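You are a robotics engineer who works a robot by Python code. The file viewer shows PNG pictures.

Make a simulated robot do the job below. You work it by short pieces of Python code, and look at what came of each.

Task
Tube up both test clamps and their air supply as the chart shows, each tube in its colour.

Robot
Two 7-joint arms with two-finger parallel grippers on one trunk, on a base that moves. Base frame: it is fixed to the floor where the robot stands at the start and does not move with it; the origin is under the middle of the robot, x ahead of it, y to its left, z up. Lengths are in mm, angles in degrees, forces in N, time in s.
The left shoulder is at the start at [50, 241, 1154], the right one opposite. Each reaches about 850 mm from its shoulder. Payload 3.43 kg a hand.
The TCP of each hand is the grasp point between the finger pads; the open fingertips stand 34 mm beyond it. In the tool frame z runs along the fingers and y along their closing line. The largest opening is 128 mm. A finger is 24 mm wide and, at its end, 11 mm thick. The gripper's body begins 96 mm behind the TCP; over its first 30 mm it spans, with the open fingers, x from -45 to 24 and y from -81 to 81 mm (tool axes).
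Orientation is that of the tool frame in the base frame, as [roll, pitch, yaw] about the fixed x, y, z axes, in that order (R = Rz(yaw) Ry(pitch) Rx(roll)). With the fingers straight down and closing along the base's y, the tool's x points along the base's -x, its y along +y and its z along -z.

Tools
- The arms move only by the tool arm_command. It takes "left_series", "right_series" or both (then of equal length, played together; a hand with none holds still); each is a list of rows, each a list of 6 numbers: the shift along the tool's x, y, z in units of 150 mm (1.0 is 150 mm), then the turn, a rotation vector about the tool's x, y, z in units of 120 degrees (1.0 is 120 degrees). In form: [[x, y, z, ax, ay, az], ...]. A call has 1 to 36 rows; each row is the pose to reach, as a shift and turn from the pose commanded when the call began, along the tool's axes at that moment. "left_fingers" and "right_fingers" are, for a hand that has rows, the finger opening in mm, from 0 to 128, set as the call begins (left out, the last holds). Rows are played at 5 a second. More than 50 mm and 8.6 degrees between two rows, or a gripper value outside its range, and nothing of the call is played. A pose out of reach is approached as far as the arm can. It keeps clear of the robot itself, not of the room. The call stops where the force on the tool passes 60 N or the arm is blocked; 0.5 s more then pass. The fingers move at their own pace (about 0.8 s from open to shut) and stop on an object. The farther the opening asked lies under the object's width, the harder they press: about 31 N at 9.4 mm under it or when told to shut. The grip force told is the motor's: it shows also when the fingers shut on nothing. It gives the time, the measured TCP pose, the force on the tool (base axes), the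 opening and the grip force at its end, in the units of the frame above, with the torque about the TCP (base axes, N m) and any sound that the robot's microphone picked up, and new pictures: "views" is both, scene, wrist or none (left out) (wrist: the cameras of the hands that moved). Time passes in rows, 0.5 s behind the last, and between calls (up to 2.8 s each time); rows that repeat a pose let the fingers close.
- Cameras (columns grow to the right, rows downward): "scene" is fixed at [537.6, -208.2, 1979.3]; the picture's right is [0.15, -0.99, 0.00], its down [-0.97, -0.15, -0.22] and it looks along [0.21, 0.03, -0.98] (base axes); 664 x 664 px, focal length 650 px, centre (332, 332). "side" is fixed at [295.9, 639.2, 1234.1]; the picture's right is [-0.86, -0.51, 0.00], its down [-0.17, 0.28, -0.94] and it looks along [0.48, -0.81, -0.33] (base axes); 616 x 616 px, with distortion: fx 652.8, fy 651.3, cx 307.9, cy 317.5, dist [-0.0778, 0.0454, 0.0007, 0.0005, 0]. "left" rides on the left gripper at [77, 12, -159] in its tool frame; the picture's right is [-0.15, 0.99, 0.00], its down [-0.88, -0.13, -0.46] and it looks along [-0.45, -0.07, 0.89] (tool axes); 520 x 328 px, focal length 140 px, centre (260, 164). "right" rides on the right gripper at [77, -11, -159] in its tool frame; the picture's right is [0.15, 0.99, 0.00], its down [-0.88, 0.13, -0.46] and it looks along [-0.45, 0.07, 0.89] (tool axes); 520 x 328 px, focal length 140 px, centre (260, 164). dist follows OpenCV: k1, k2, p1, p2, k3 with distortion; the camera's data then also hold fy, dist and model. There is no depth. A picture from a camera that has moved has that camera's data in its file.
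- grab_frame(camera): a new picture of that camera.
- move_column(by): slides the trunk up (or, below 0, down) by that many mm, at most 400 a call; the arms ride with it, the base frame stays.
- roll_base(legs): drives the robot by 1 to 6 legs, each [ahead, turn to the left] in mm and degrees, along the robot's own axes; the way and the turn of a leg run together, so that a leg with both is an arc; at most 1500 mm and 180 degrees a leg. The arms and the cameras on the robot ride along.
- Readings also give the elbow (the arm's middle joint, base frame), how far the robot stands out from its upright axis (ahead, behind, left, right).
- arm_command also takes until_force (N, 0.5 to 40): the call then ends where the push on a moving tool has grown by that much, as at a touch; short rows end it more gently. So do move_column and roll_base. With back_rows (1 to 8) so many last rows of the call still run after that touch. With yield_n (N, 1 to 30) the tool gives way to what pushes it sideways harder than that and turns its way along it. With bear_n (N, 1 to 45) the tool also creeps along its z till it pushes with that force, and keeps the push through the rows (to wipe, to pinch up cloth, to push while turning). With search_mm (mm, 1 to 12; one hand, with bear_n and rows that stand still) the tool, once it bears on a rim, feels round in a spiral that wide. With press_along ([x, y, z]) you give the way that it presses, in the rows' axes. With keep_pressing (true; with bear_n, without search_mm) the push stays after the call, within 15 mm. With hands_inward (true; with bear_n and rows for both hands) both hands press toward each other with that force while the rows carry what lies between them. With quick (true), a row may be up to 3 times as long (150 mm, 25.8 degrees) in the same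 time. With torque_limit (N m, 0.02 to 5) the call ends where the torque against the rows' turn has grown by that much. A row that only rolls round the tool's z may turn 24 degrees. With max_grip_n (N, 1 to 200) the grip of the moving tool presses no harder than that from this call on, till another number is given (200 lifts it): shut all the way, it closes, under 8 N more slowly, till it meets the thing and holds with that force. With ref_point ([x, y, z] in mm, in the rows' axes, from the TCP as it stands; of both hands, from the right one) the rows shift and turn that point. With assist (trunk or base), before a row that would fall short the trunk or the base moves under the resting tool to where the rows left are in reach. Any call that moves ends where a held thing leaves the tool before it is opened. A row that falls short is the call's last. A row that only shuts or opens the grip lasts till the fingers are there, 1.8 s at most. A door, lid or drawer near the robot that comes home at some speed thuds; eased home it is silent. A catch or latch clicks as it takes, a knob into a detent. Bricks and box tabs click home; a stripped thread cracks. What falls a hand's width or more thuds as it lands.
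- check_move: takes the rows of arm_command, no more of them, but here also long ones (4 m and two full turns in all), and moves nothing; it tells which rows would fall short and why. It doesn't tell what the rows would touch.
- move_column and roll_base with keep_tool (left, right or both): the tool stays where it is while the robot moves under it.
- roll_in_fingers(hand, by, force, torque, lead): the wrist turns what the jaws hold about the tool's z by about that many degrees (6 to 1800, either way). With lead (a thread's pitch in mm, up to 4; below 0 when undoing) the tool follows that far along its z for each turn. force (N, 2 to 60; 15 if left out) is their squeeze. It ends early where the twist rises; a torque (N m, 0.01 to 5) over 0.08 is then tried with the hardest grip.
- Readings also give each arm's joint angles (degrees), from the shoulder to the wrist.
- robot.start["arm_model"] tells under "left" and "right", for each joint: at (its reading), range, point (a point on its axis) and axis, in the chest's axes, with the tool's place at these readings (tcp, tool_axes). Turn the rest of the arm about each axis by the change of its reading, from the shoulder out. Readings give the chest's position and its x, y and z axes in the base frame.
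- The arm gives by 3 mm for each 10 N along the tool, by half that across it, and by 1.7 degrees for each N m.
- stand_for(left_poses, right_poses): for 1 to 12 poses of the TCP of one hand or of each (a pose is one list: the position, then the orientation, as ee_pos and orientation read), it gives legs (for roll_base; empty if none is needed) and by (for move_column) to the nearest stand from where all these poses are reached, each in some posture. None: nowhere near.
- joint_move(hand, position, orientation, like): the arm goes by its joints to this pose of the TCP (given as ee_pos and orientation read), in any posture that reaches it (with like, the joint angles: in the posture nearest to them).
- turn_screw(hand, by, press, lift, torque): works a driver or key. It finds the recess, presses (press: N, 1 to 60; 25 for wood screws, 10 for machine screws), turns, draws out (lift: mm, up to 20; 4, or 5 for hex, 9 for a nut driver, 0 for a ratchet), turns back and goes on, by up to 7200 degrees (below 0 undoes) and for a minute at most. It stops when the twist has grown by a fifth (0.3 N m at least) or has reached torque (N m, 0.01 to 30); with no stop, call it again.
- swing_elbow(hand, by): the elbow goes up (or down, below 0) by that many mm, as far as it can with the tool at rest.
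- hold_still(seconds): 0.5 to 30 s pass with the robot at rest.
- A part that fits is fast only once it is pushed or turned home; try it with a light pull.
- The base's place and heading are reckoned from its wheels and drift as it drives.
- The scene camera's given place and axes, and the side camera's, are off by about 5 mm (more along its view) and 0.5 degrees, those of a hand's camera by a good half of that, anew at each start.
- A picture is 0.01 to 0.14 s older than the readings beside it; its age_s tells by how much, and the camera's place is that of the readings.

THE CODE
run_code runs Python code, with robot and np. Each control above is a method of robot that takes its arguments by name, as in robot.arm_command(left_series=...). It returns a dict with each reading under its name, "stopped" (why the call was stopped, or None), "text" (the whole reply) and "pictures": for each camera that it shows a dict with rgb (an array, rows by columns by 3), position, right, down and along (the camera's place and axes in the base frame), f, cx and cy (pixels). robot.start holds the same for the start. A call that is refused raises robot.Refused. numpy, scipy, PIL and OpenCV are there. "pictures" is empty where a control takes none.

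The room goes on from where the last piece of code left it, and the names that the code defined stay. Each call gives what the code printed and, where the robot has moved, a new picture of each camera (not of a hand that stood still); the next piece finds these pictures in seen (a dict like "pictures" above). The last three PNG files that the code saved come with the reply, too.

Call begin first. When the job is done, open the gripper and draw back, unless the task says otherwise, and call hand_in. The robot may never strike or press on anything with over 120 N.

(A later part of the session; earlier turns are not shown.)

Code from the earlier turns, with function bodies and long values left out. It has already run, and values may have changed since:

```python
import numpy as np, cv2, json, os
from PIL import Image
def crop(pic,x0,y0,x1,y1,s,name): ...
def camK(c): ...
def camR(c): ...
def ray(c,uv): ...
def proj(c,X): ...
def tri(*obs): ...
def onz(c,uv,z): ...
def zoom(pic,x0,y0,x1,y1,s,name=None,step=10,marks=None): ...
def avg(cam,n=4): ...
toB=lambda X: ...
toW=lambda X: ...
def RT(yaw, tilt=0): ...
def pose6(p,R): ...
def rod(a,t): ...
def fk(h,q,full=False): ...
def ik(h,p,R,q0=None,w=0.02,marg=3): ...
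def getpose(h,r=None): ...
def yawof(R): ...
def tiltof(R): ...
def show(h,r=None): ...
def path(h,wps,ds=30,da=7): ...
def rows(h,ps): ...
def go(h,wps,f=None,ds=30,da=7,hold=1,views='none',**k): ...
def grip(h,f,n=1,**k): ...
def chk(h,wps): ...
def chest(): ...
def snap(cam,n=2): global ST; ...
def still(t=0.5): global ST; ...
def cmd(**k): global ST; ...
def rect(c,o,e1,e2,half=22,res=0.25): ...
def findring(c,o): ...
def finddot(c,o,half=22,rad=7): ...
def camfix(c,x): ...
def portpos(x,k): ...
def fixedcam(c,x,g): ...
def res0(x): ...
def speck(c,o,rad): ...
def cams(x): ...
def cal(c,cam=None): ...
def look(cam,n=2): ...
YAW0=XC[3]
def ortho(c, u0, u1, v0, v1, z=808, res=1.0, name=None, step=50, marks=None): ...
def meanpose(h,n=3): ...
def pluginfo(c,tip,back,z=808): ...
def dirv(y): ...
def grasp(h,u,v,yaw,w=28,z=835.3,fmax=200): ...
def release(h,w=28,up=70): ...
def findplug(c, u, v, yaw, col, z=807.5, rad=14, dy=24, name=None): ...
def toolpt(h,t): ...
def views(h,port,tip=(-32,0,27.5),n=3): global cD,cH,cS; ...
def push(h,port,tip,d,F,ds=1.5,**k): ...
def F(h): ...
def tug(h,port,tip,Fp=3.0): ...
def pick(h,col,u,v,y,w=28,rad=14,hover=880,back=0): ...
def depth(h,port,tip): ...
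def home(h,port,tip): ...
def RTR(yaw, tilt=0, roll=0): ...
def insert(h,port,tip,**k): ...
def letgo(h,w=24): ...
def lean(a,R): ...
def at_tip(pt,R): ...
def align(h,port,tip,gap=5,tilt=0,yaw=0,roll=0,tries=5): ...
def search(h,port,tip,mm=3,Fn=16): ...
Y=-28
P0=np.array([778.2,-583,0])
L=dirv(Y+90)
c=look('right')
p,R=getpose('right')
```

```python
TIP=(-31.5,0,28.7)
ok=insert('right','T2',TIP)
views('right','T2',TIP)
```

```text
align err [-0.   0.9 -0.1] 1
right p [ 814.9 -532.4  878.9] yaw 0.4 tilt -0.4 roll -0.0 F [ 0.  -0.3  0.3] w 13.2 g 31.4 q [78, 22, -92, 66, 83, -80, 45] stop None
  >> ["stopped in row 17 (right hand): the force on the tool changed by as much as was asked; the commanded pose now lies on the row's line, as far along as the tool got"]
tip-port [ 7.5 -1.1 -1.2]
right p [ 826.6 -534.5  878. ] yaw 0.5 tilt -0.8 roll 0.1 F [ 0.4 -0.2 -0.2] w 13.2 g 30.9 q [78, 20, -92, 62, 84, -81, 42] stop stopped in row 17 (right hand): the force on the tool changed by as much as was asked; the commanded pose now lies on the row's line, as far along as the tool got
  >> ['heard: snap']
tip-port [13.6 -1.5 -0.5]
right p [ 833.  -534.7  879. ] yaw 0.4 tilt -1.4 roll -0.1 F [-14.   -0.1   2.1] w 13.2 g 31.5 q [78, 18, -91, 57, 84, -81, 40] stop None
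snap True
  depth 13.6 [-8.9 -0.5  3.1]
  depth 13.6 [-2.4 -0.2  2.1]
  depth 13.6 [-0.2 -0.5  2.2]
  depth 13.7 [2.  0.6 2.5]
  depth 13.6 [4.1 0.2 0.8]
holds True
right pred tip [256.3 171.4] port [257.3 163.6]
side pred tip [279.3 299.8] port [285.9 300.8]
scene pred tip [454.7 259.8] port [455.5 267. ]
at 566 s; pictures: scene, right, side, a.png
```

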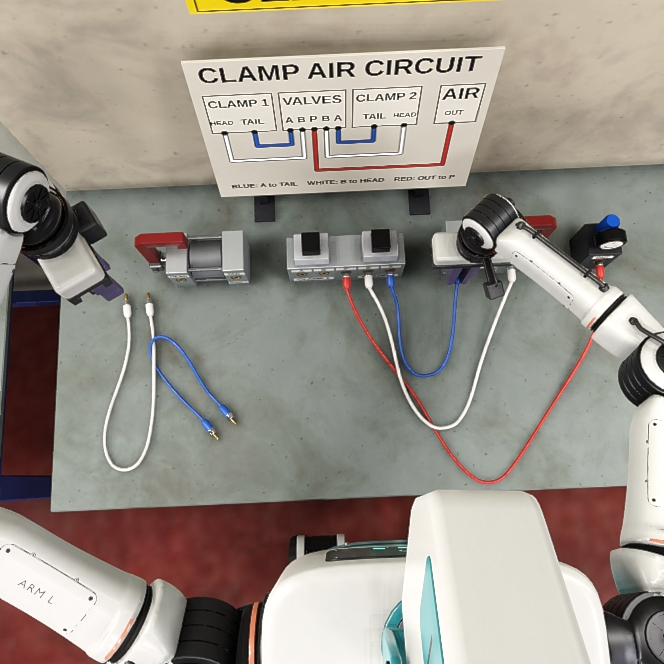

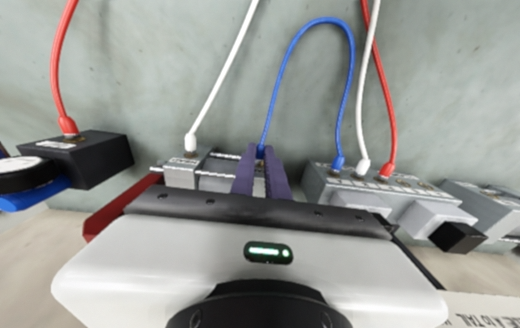

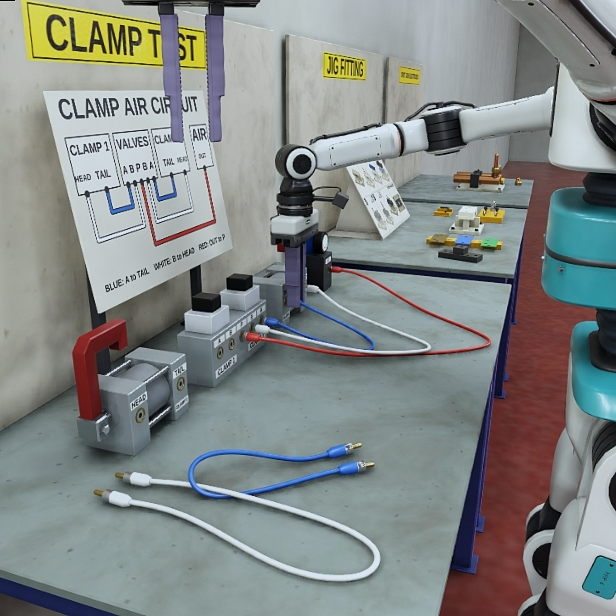

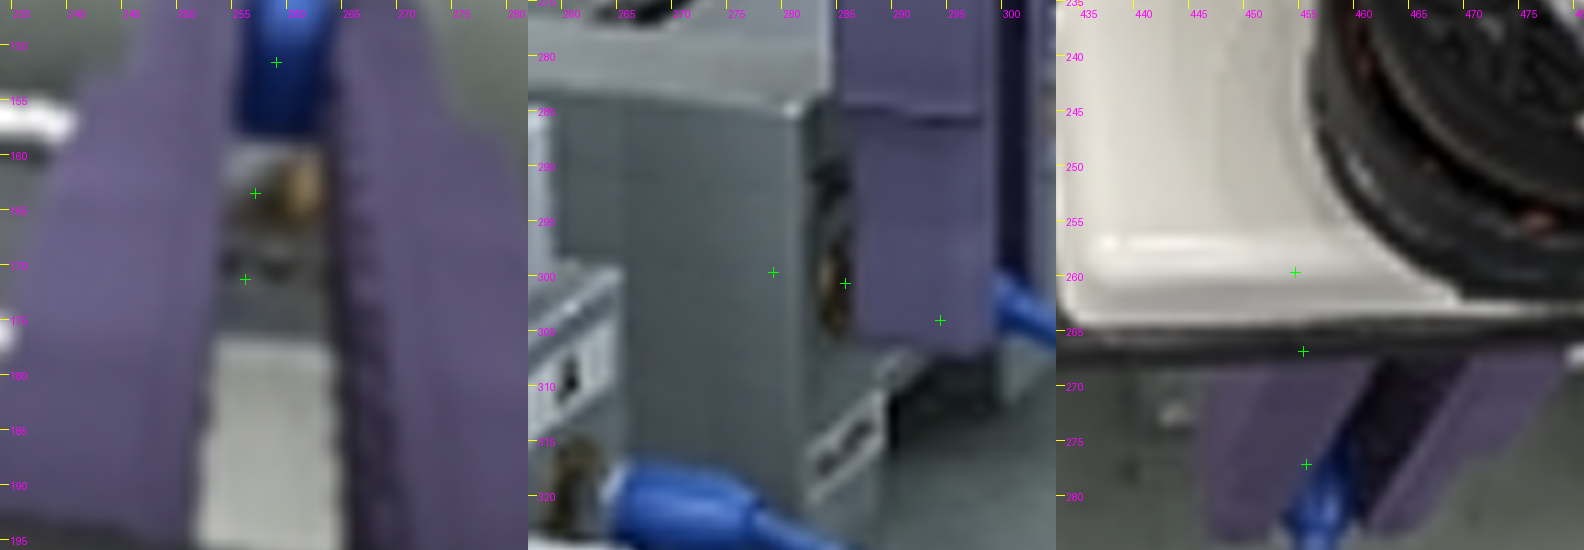

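```python
letgo('right')
go('right',[([700,-620,1000],RT(0)),([600,-850,1020],RT(0))],hold=1)
go('left',[([620,40,1050],RT(-80)),([514,74,890],RT(-90))],f=30,hold=2);show('left')
c=look('left');ortho(c,440,700,-60,200,803.5,0.35,'a.png',step=20,marks=[getpose('left')[0]])
chk('left',[([514,74,835],RT(-90)),([370,74,850],RT(-90)),([400,110,1000],RT(-90))])
```

```text
left p [513.   72.9 891.3] yaw -90.1 tilt 0.0 roll 0.0 F [ 0.7 -0.  -0.9] w 29.4 g 0.1 q [109, 109, -127, 124, 74, -78, -71] stop None
every row is in reach
at 577 s; pictures: scene, right, left, side, a.png
```

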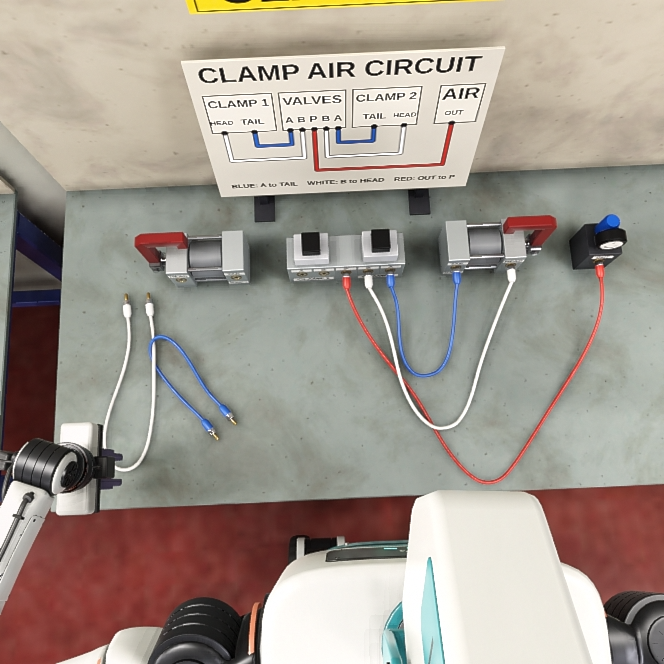

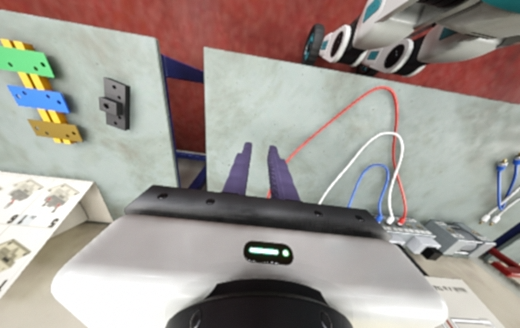

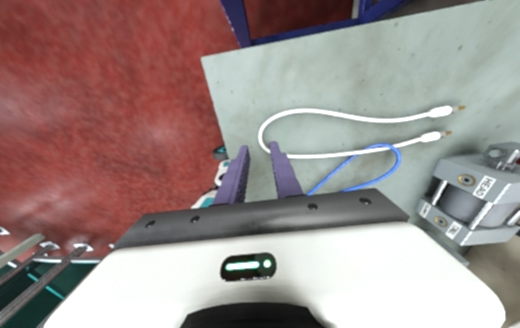

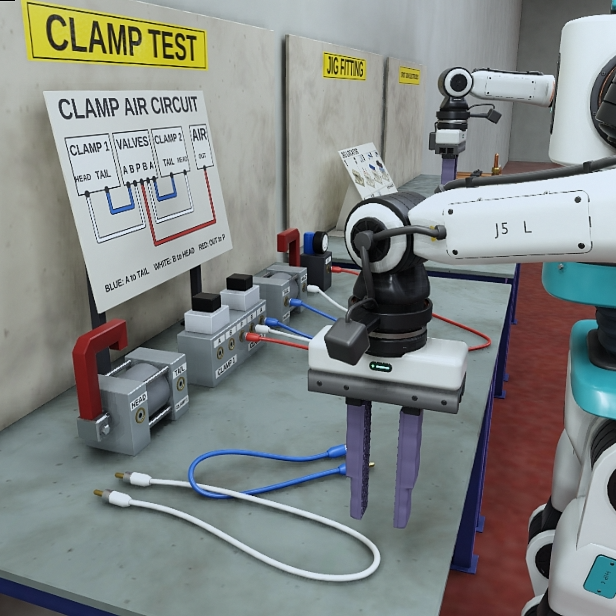

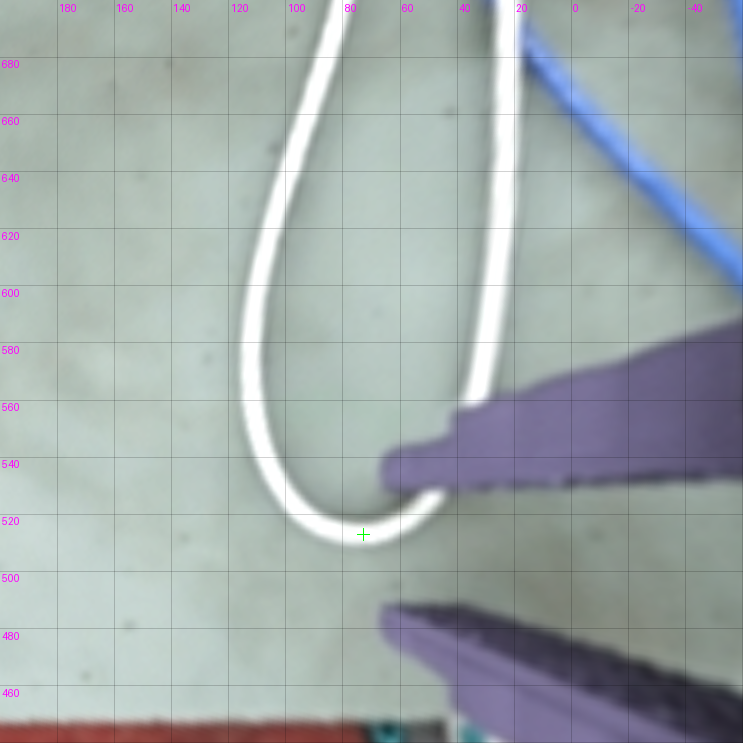

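```python
grasp('left',513,75,-90,w=28,z=835,fmax=14)
go('left',[([505,75,850],RT(-90)),([430,75,855],RT(-90))],ds=6,hold=2);show('left')
S=look('scene');ortho(S,430,880,-300,200,806,0.6,'a.png');zoom(look('side'),80,420,420,580,4,'b.png')
```

```text
left p [512.8  74.8 833.6] yaw -89.5 tilt 0.1 roll 0.3 F [ 0.6  0.3 -0.3] w 28.5 g 0.1 q [100, 103, -131, 120, 71, -64, -68] stop None
left p [512.8  74.8 833.6] yaw -89.5 tilt 0.1 roll 0.3 F [-0.1  0.8 -0.7] w 5.7 g 16.4 q [100, 103, -131, 120, 71, -64, -68] stop None
left p [428.6  76.1 857. ] yaw -90.1 tilt 0.1 roll -0.1 F [-0.5 -0.2 -0.1] w 5.7 g 16.1 q [92, 122, -122, 131, 68, -68, -76] stop None
at 587 s; pictures: scene, left, side, a.png, b.png
```

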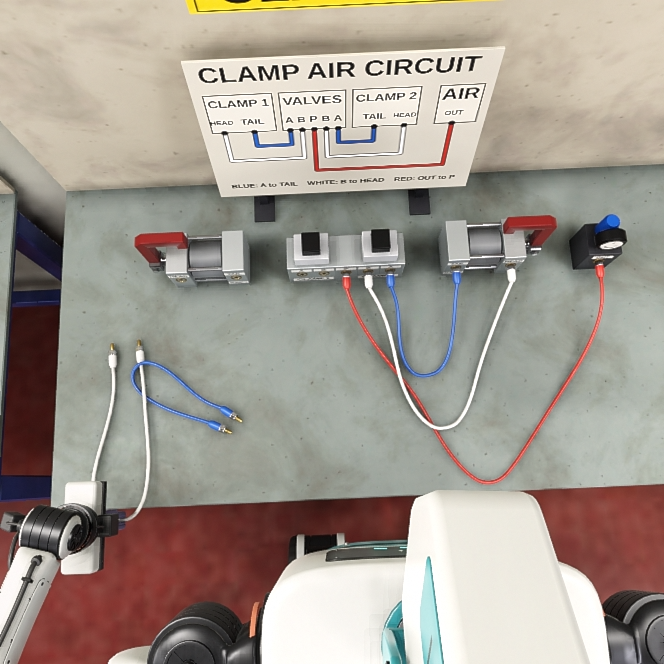

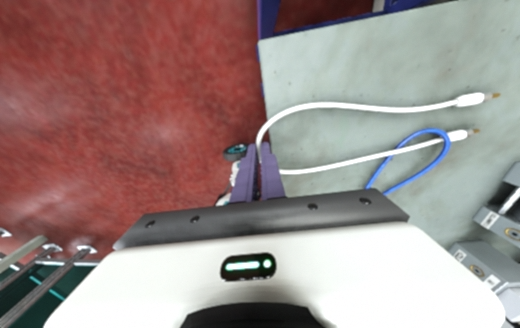

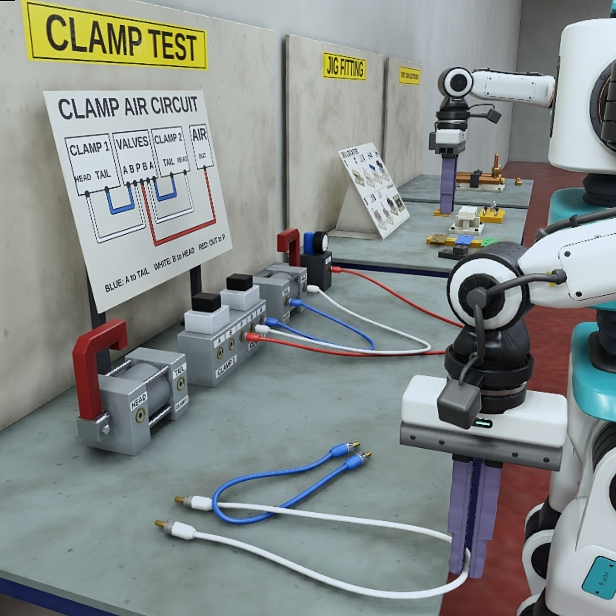

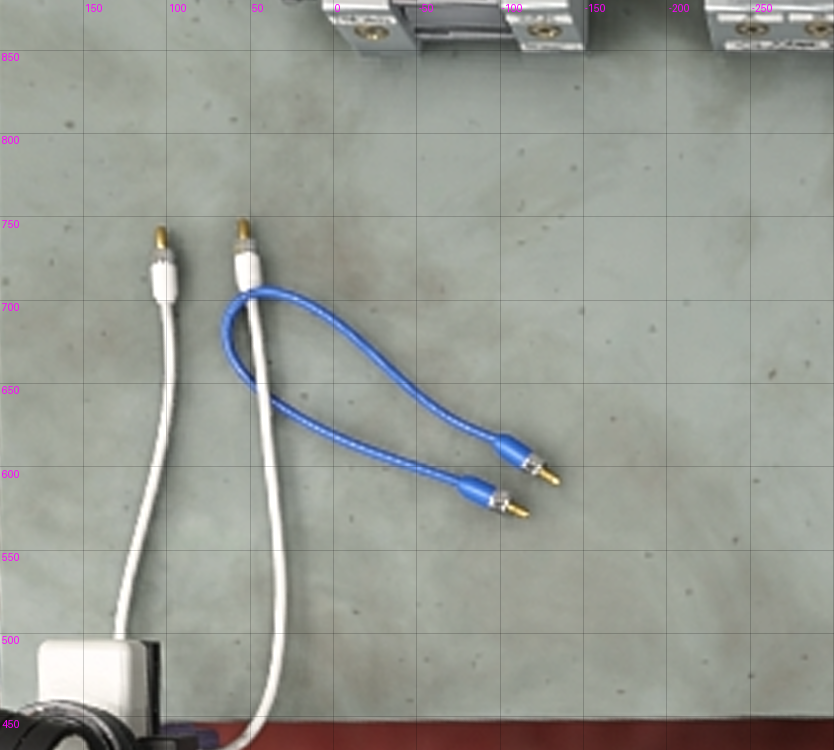

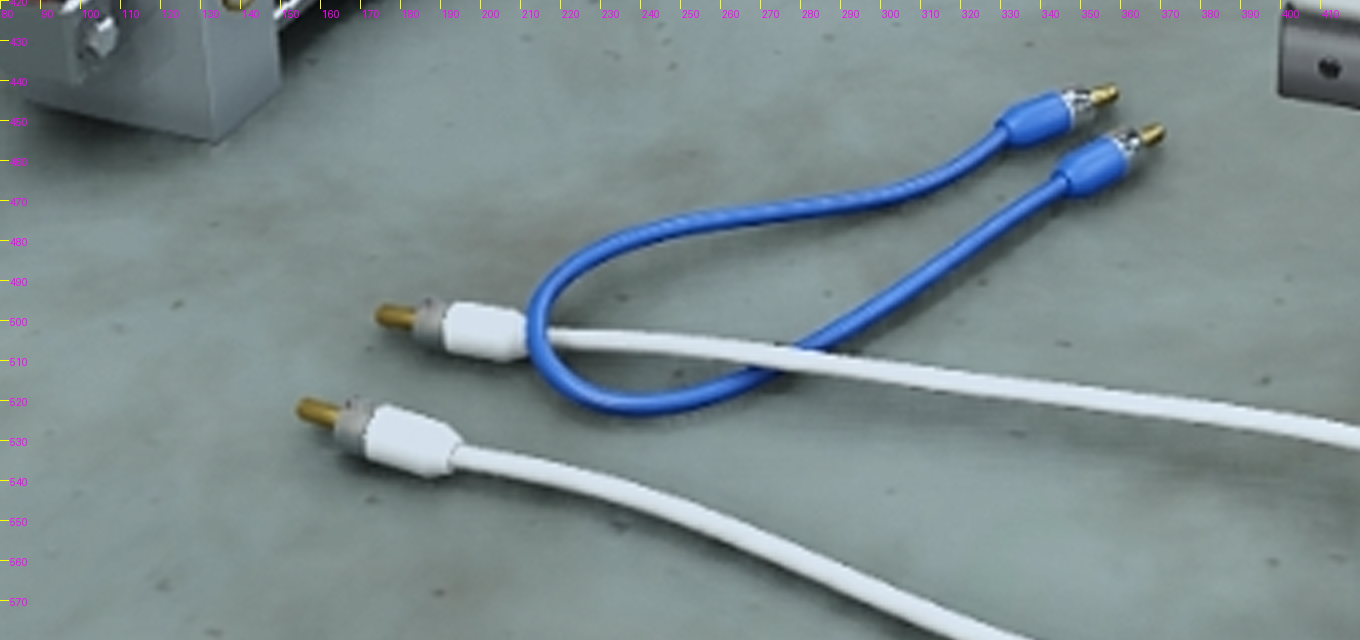

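```python
wp=[([460,75,950],RT(-90)),([520,75,1040],RT(-90)),([600,75,1110],RT(-90)),([670,75,1150],RT(-90)),([685,75,1210],RT(-90))]
chk('left',wp)
go('left',wp,ds=10,hold=4);show('left');still(2)
```

```text
every row is in reach
left p [ 686.6   74.1 1212.3] yaw -90.2 tilt 0.0 roll 0.3 F [ 0.7  0.2 -0.2] w 5.6 g 16.1 q [129, 66, -102, 81, 102, -116, -75] stop None
at 601 s; pictures: scene, left, side
```

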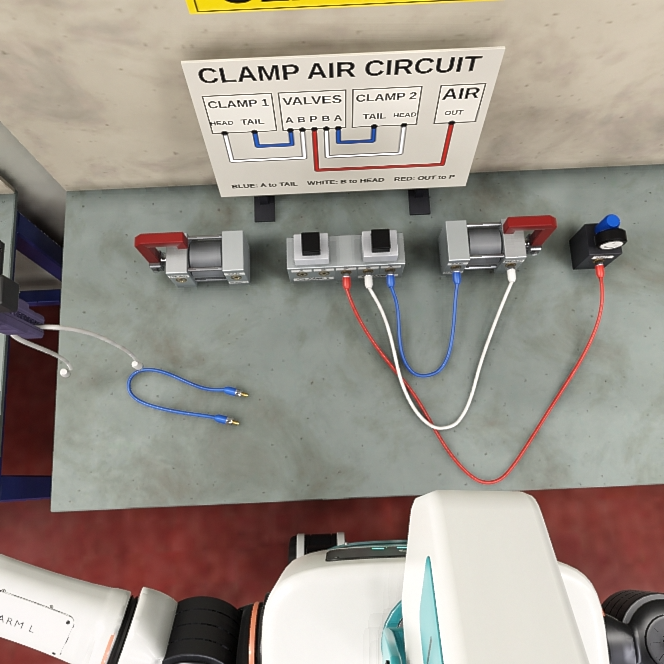

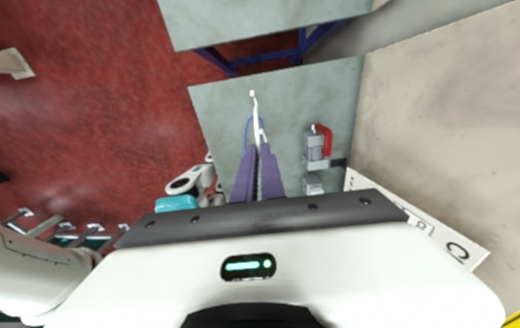

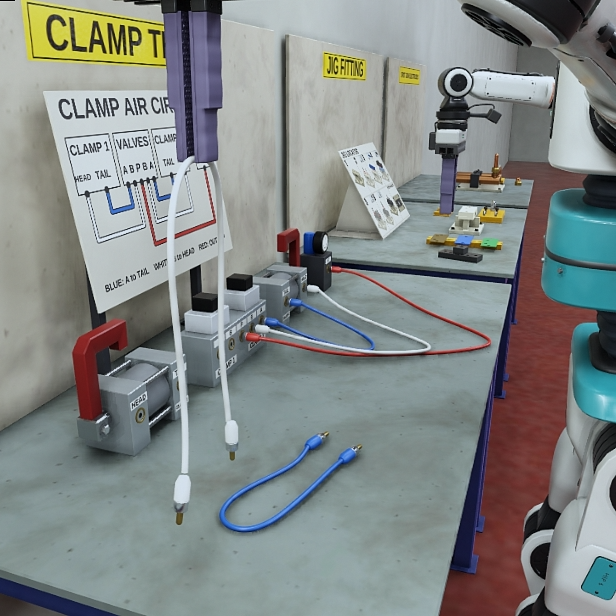

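```python
go('left',[([805,75,1200],RT(-90))],ds=8,hold=3);still(4)
wp=[([805,75,1166],RT(-90))]+[([810-d,75,831+hh],RT(-90)) for hh,d in [(322,35),(298,70),(214,162),(100,268),(40,312),(14,328)]]
chk('left',wp)
go('left',wp,ds=9,hold=2);show('left')
S=look('scene');ortho(S,430,880,-300,220,806,0.6,'a.png')
```

```text
every row is in reach
left p [481.7  74.6 845.2] yaw -90.0 tilt -0.1 roll -0.3 F [ 1.  -0.3  0.4] w 5.6 g 16.4 q [97, 110, -127, 124, 70, -67, -70] stop None
at 627 s; pictures: scene, left, side, a.png
```

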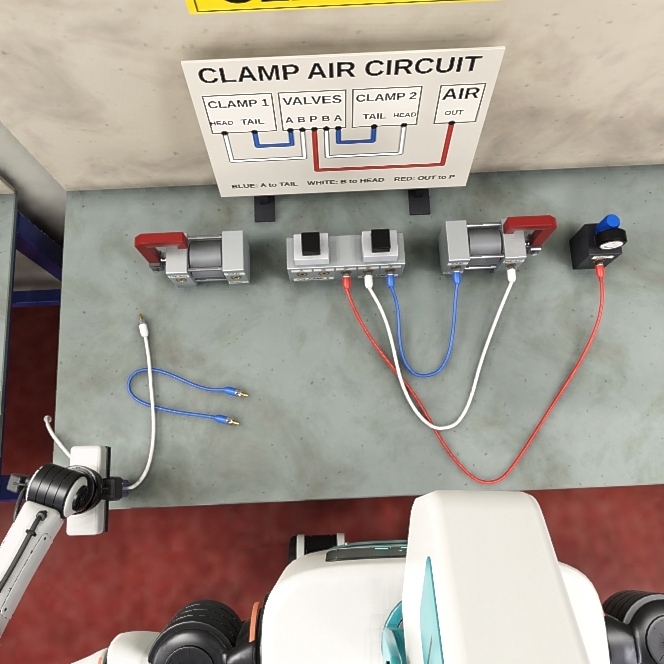

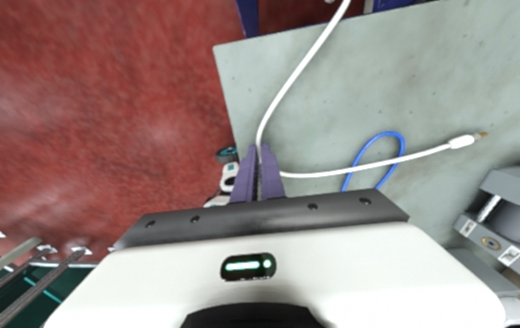

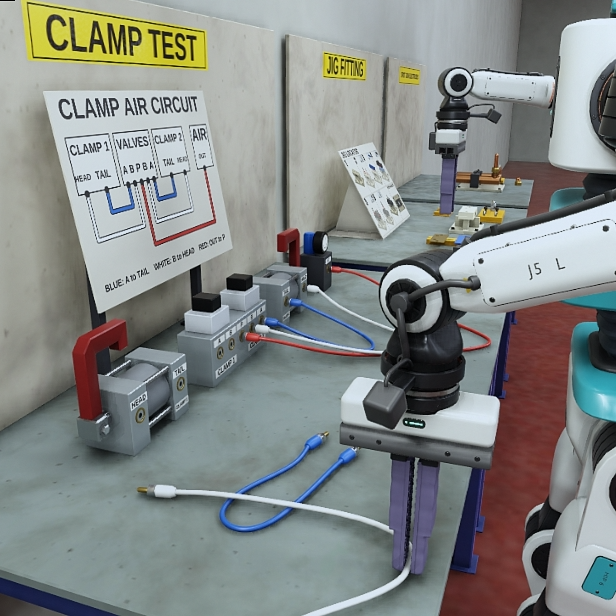

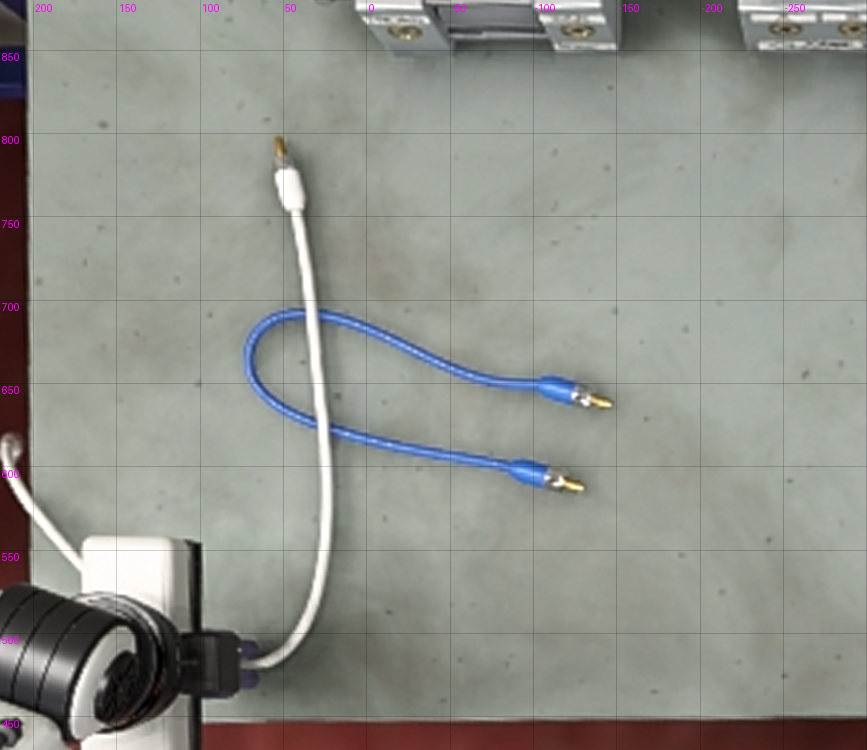

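```python
wp=[([510,110,930],RT(-90)),([570,150,1040],RT(-90)),([620,165,1150],RT(-90)),([670,150,1215],lean(8,RT(-90)))]
chk('left',wp)
go('left',wp,ds=8,hold=3,until_force=4);show('left');still(2)
```

```text
every row is in reach
left p [ 670.   149.9 1216.2] yaw -90.1 tilt 0.3 roll 7.9 F [-1.2  0.  -0.4] w 5.6 g 16.6 q [133, 75, -102, 78, 95, -113, -87] stop None
at 650 s; pictures: scene, left, side
```

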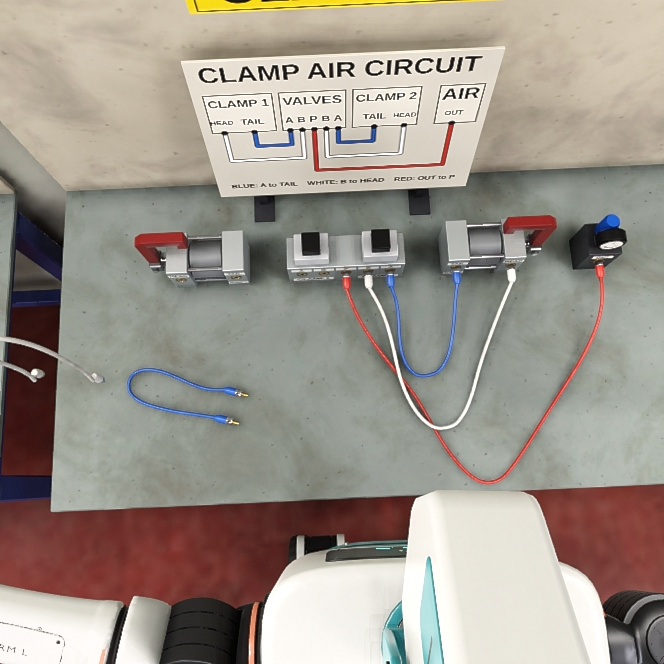

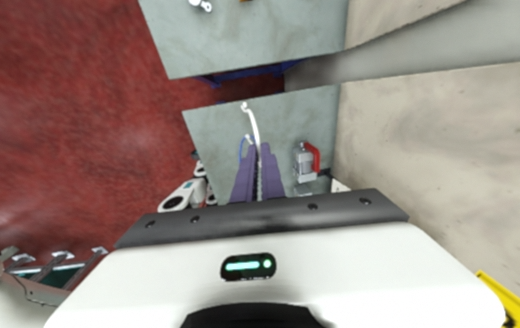

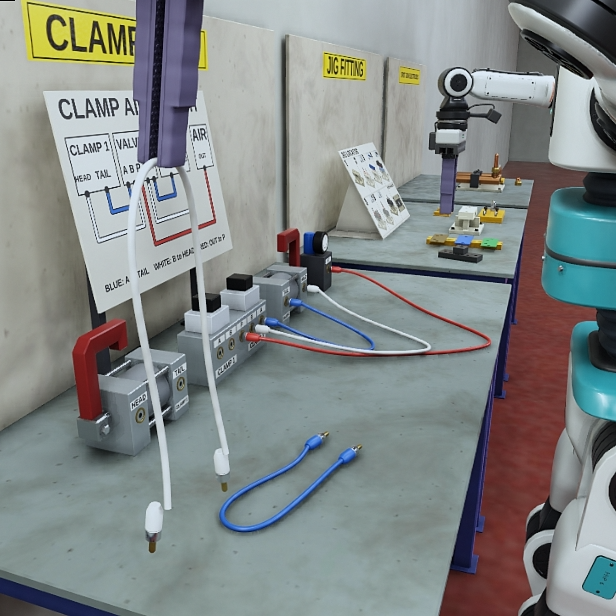

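```python
ims=[np.array(zoom(seen['side'],120,430,260,570,3,step=0))]
for i in range(7):
    still(1.0);ims.append(np.array(zoom(snap('side',1),120,430,260,570,3,step=0)))
Image.fromarray(np.vstack([np.hstack(ims[:4]),np.hstack(ims[4:])])).save('a.png');show('left')
```

```text
left p [ 669.9  150.  1216. ] yaw -90.1 tilt 0.3 roll 7.9 F [ 0.8  0.6 -0.6] w 5.6 g 15.9 q [133, 75, -102, 78, 95, -113, -87] stop None
at 665 s; pictures: scene, side, a.png
```

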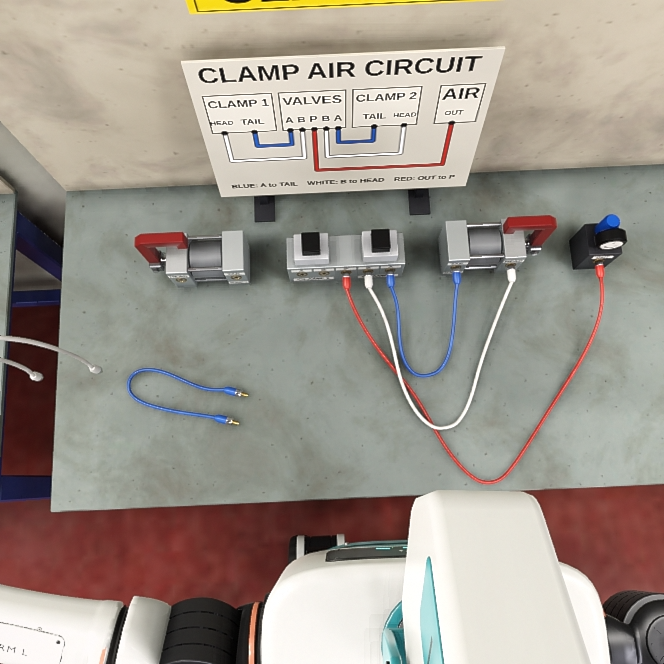

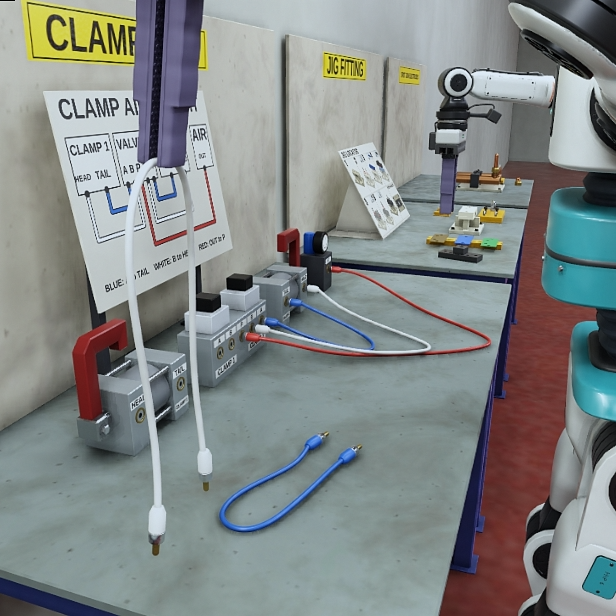

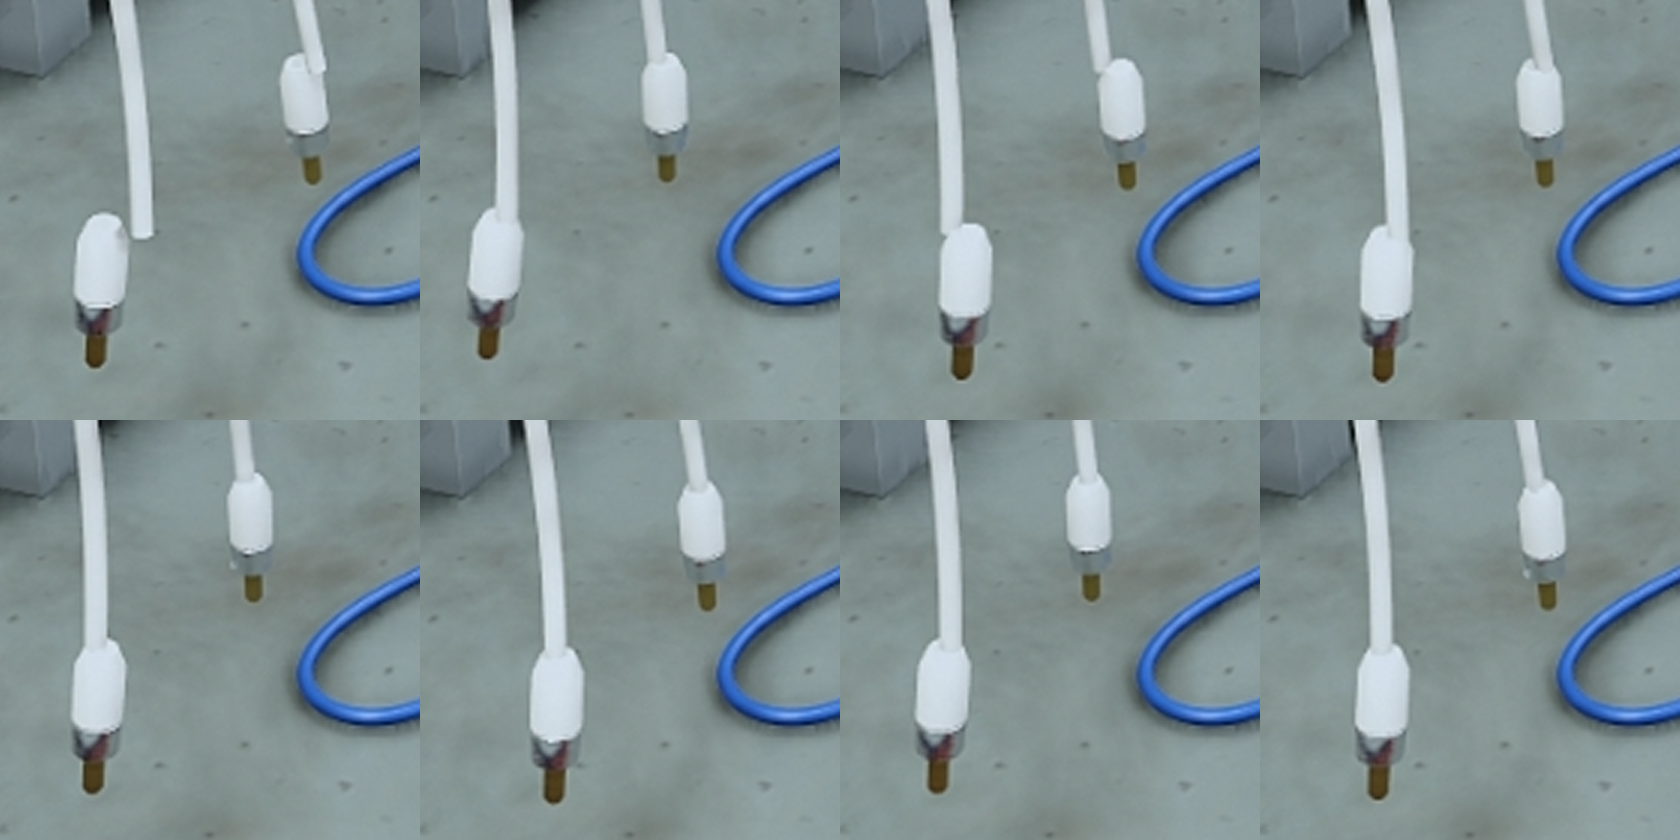

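```python
go('left',[([740,80,1215],RT(-95)),([795,15,1205],RT(-98))],ds=6,hold=3);still(6)
wp=[([797,15,1166],RT(-98))]+[([800-335*np.sin(np.radians(a)),15+a*.15,831+335*np.cos(np.radians(a))],RT(-98)) for a in(8,20,35,50)]
go('left',wp,ds=9,hold=2);show('left')
```

```text
left p [ 542.9   23.5 1045.3] yaw -98.0 tilt -0.0 roll -0.3 F [-0.8 -0.8  0.2] w 5.6 g 16.2 q [120, 98, -105, 129, 96, -104, -66] stop None
at 688 s; pictures: scene, left, side
```

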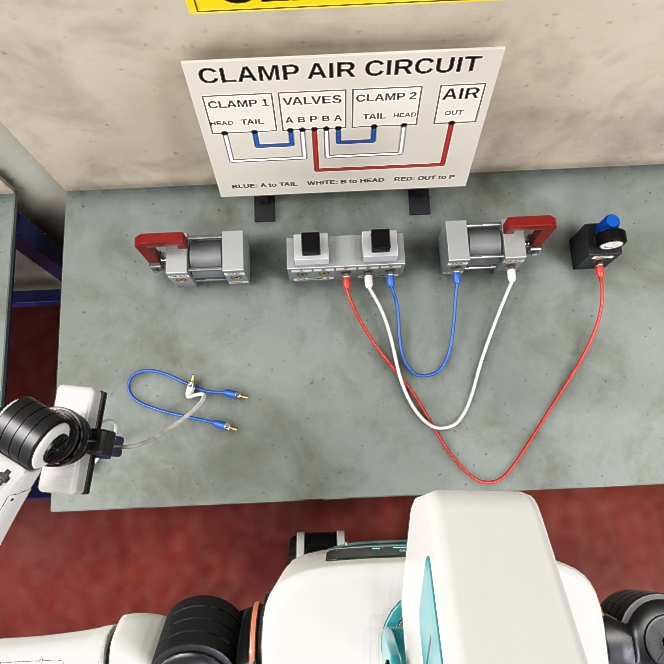

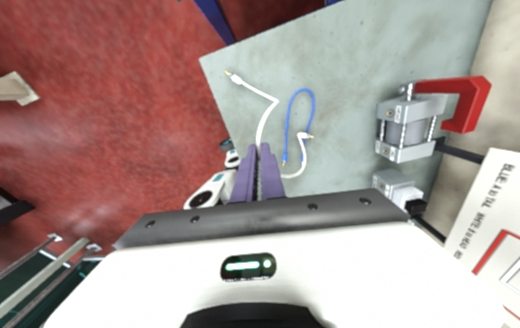

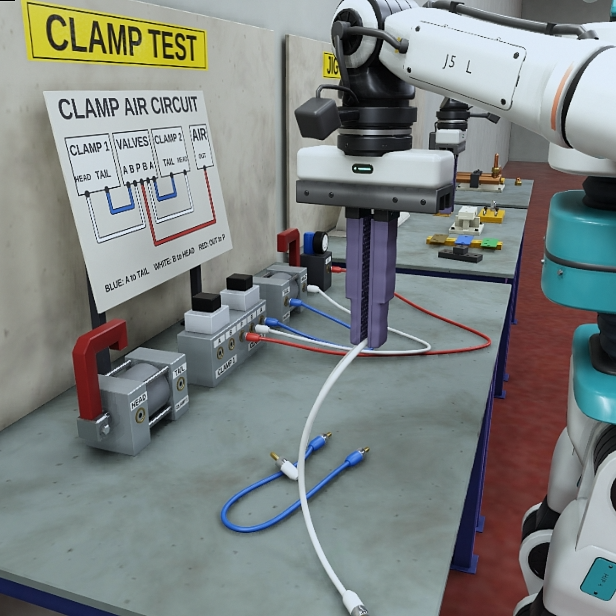

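```python
go('left',[([570,30,1130],RT(-95)),([620,25,1200],RT(-92)),([700,10,1215],RT(-90)),([797,-15,1205],RT(-90))],ds=6,hold=3);still(10)
wp=[([797,-15,1166],RT(-90))]+[([802-d,-15,831+hh],RT(-90)) for hh,d in [(322,35),(298,70),(214,160)]]
go('left',wp,ds=9,hold=2);show('left')
```

```text
left p [ 641.2  -12.7 1044.9] yaw -90.0 tilt 0.1 roll -0.5 F [ 0.8 -0.3 -1.2] w 5.6 g 16.5 q [121, 76, -114, 114, 99, -92, -54] stop None
at 719 s; pictures: scene, left, side
```

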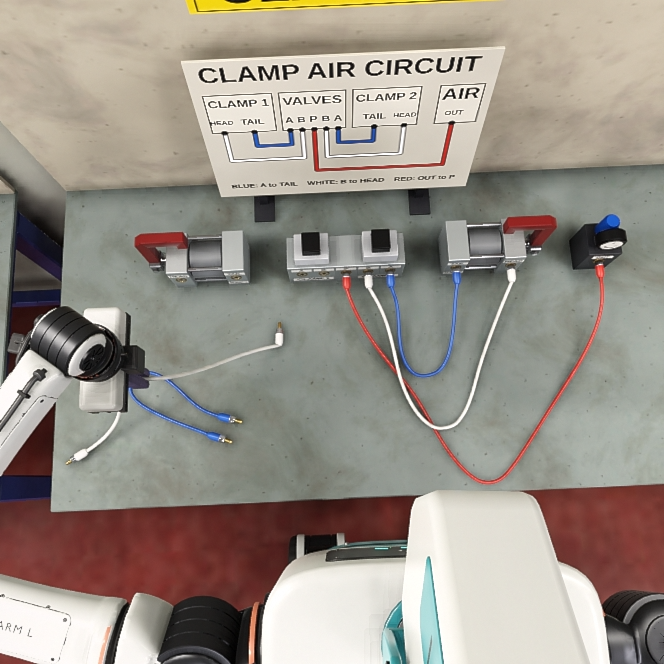

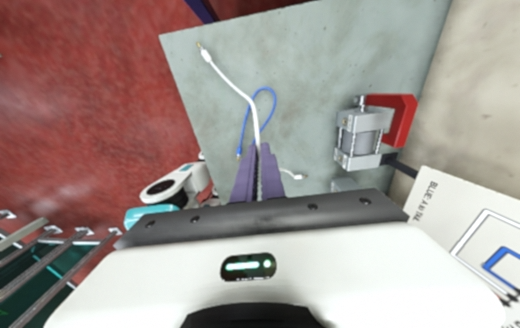

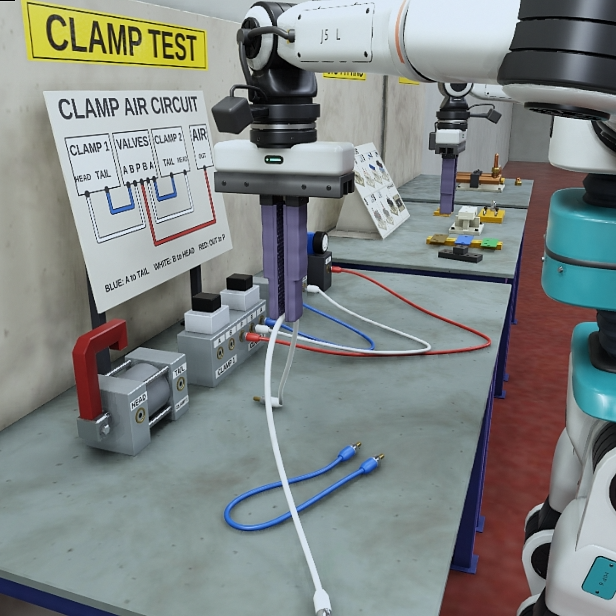

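```python
go('left',[([590,-70,1010],RT(-75)),([545,-115,940],RT(-62))],ds=6,da=2,hold=2);show('left')
S=look('scene');ortho(S,430,880,-400,220,806,0.6,'a.png')
```

```text
left p [ 544.5 -116.5  939.3] yaw -62.2 tilt -0.1 roll 0.3 F [ 0.1 -0.5 -0.6] w 5.6 g 17.1 q [106, 73, -122, 140, 80, -76, 5] stop None
at 725 s; pictures: scene, left, side, a.png
```

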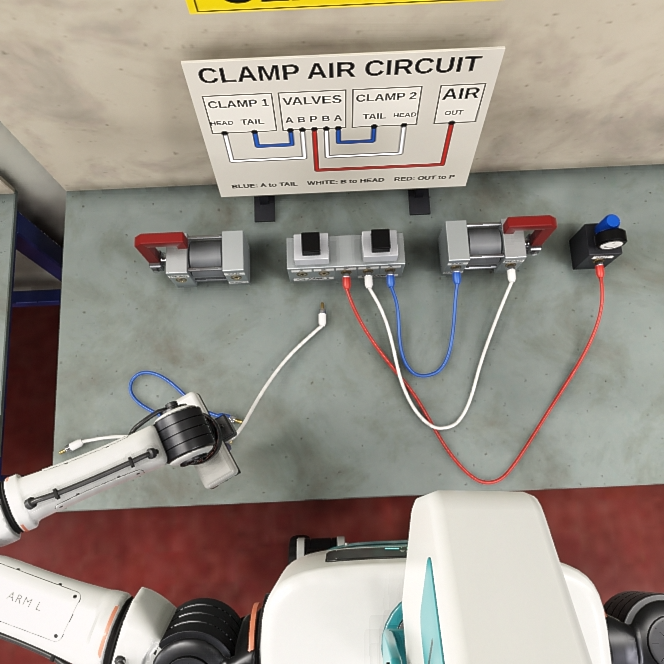

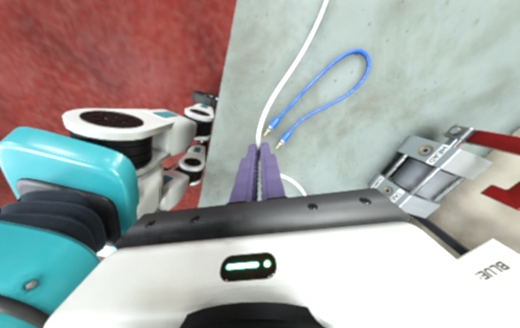

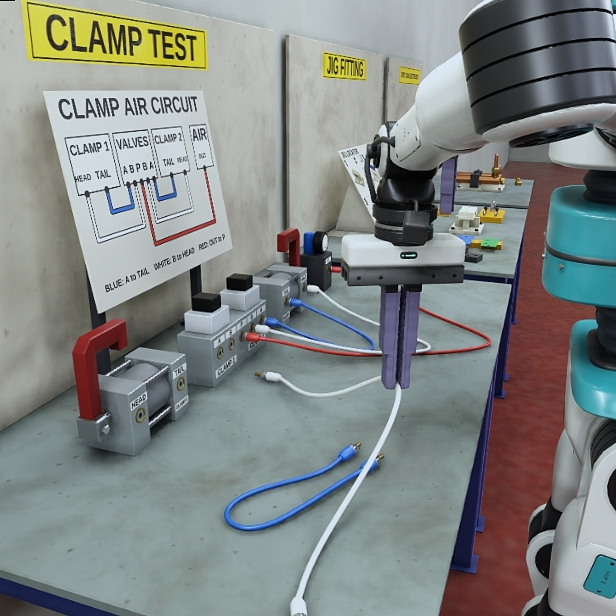

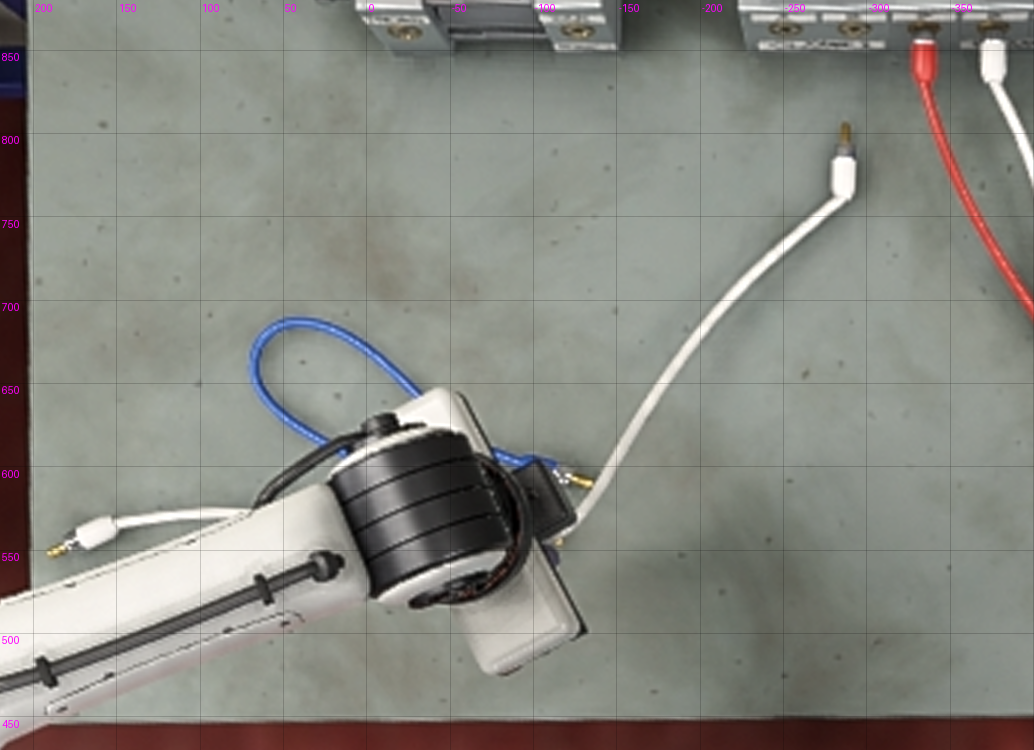

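```python
wp=[([515,-160,900],lean(-5,RT(-65))),([500,-185,860],lean(-8,RT(-68))),([497,-188,838],lean(-8,RT(-68)))]
chk('left',wp)
go('left',wp,ds=6,da=2,hold=2,until_force=5);show('left')
c=look('left');ortho(c,430,880,-400,220,806,0.6,'a.png')
```

```text
every row is in reach
left p [ 498.2 -187.8  838.7] yaw -67.7 tilt -2.9 roll -7.4 F [ 0.5  0.  -0.3] w 5.6 g 16.0 q [86, 51, -125, 134, 69, -66, 18] stop None
at 731 s; pictures: scene, left, side, a.png
```

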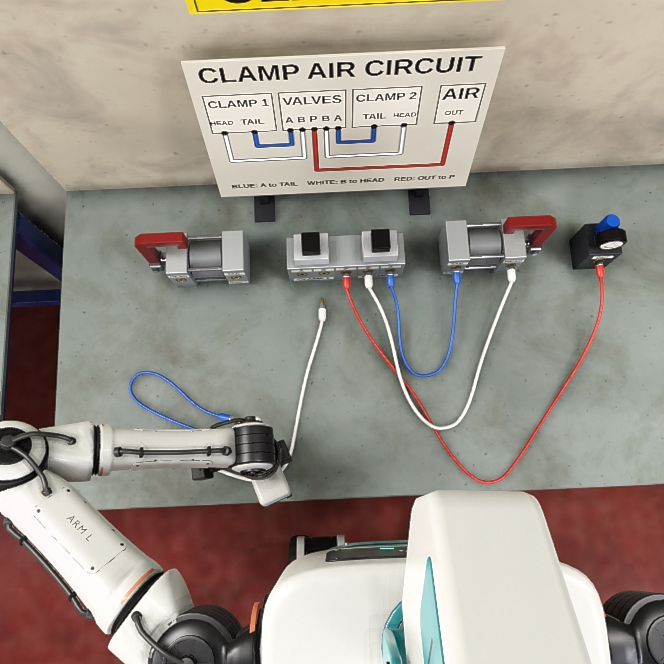

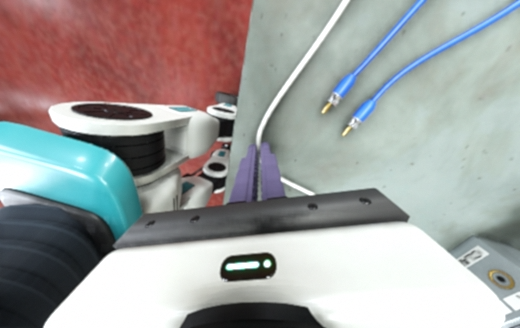

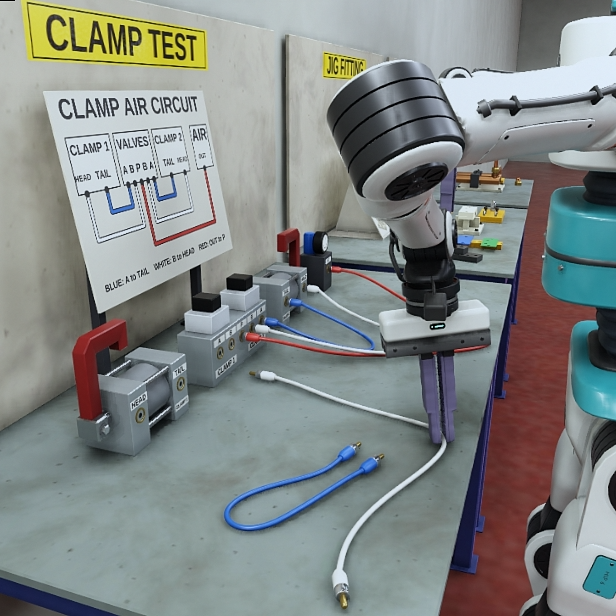

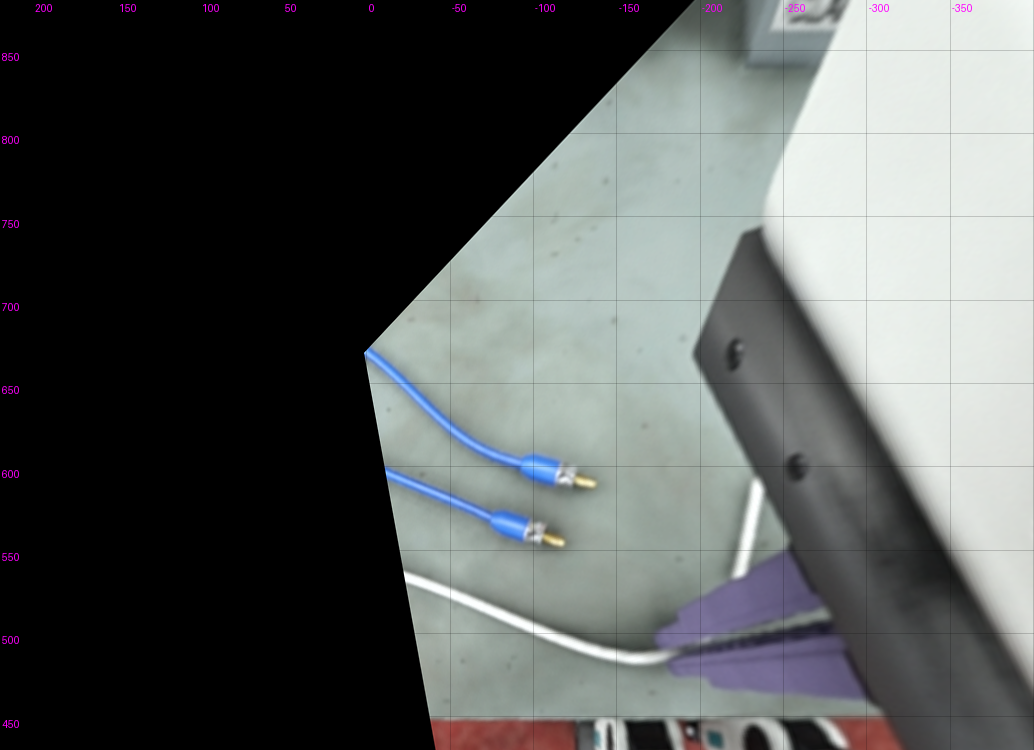

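```python
grip('left',24,n=4)
go('left',[([510,-188,900],lean(-8,RT(-68))),([620,-150,1000],RT(-50)),([620,200,1080],RT(-10))],hold=2);show('left')
S=look('scene');ortho(S,430,880,-400,220,807.5,0.6,'a.png')
```

```text
left p [ 620.4  199.2 1078.9] yaw -10.1 tilt -0.0 roll -0.0 F [ 0.7 -0.8 -0.3] w 24.4 g 0.0 q [110, 89, -95, 85, 89, -105, -14] stop None
at 738 s; pictures: scene, left, side, a.png
```

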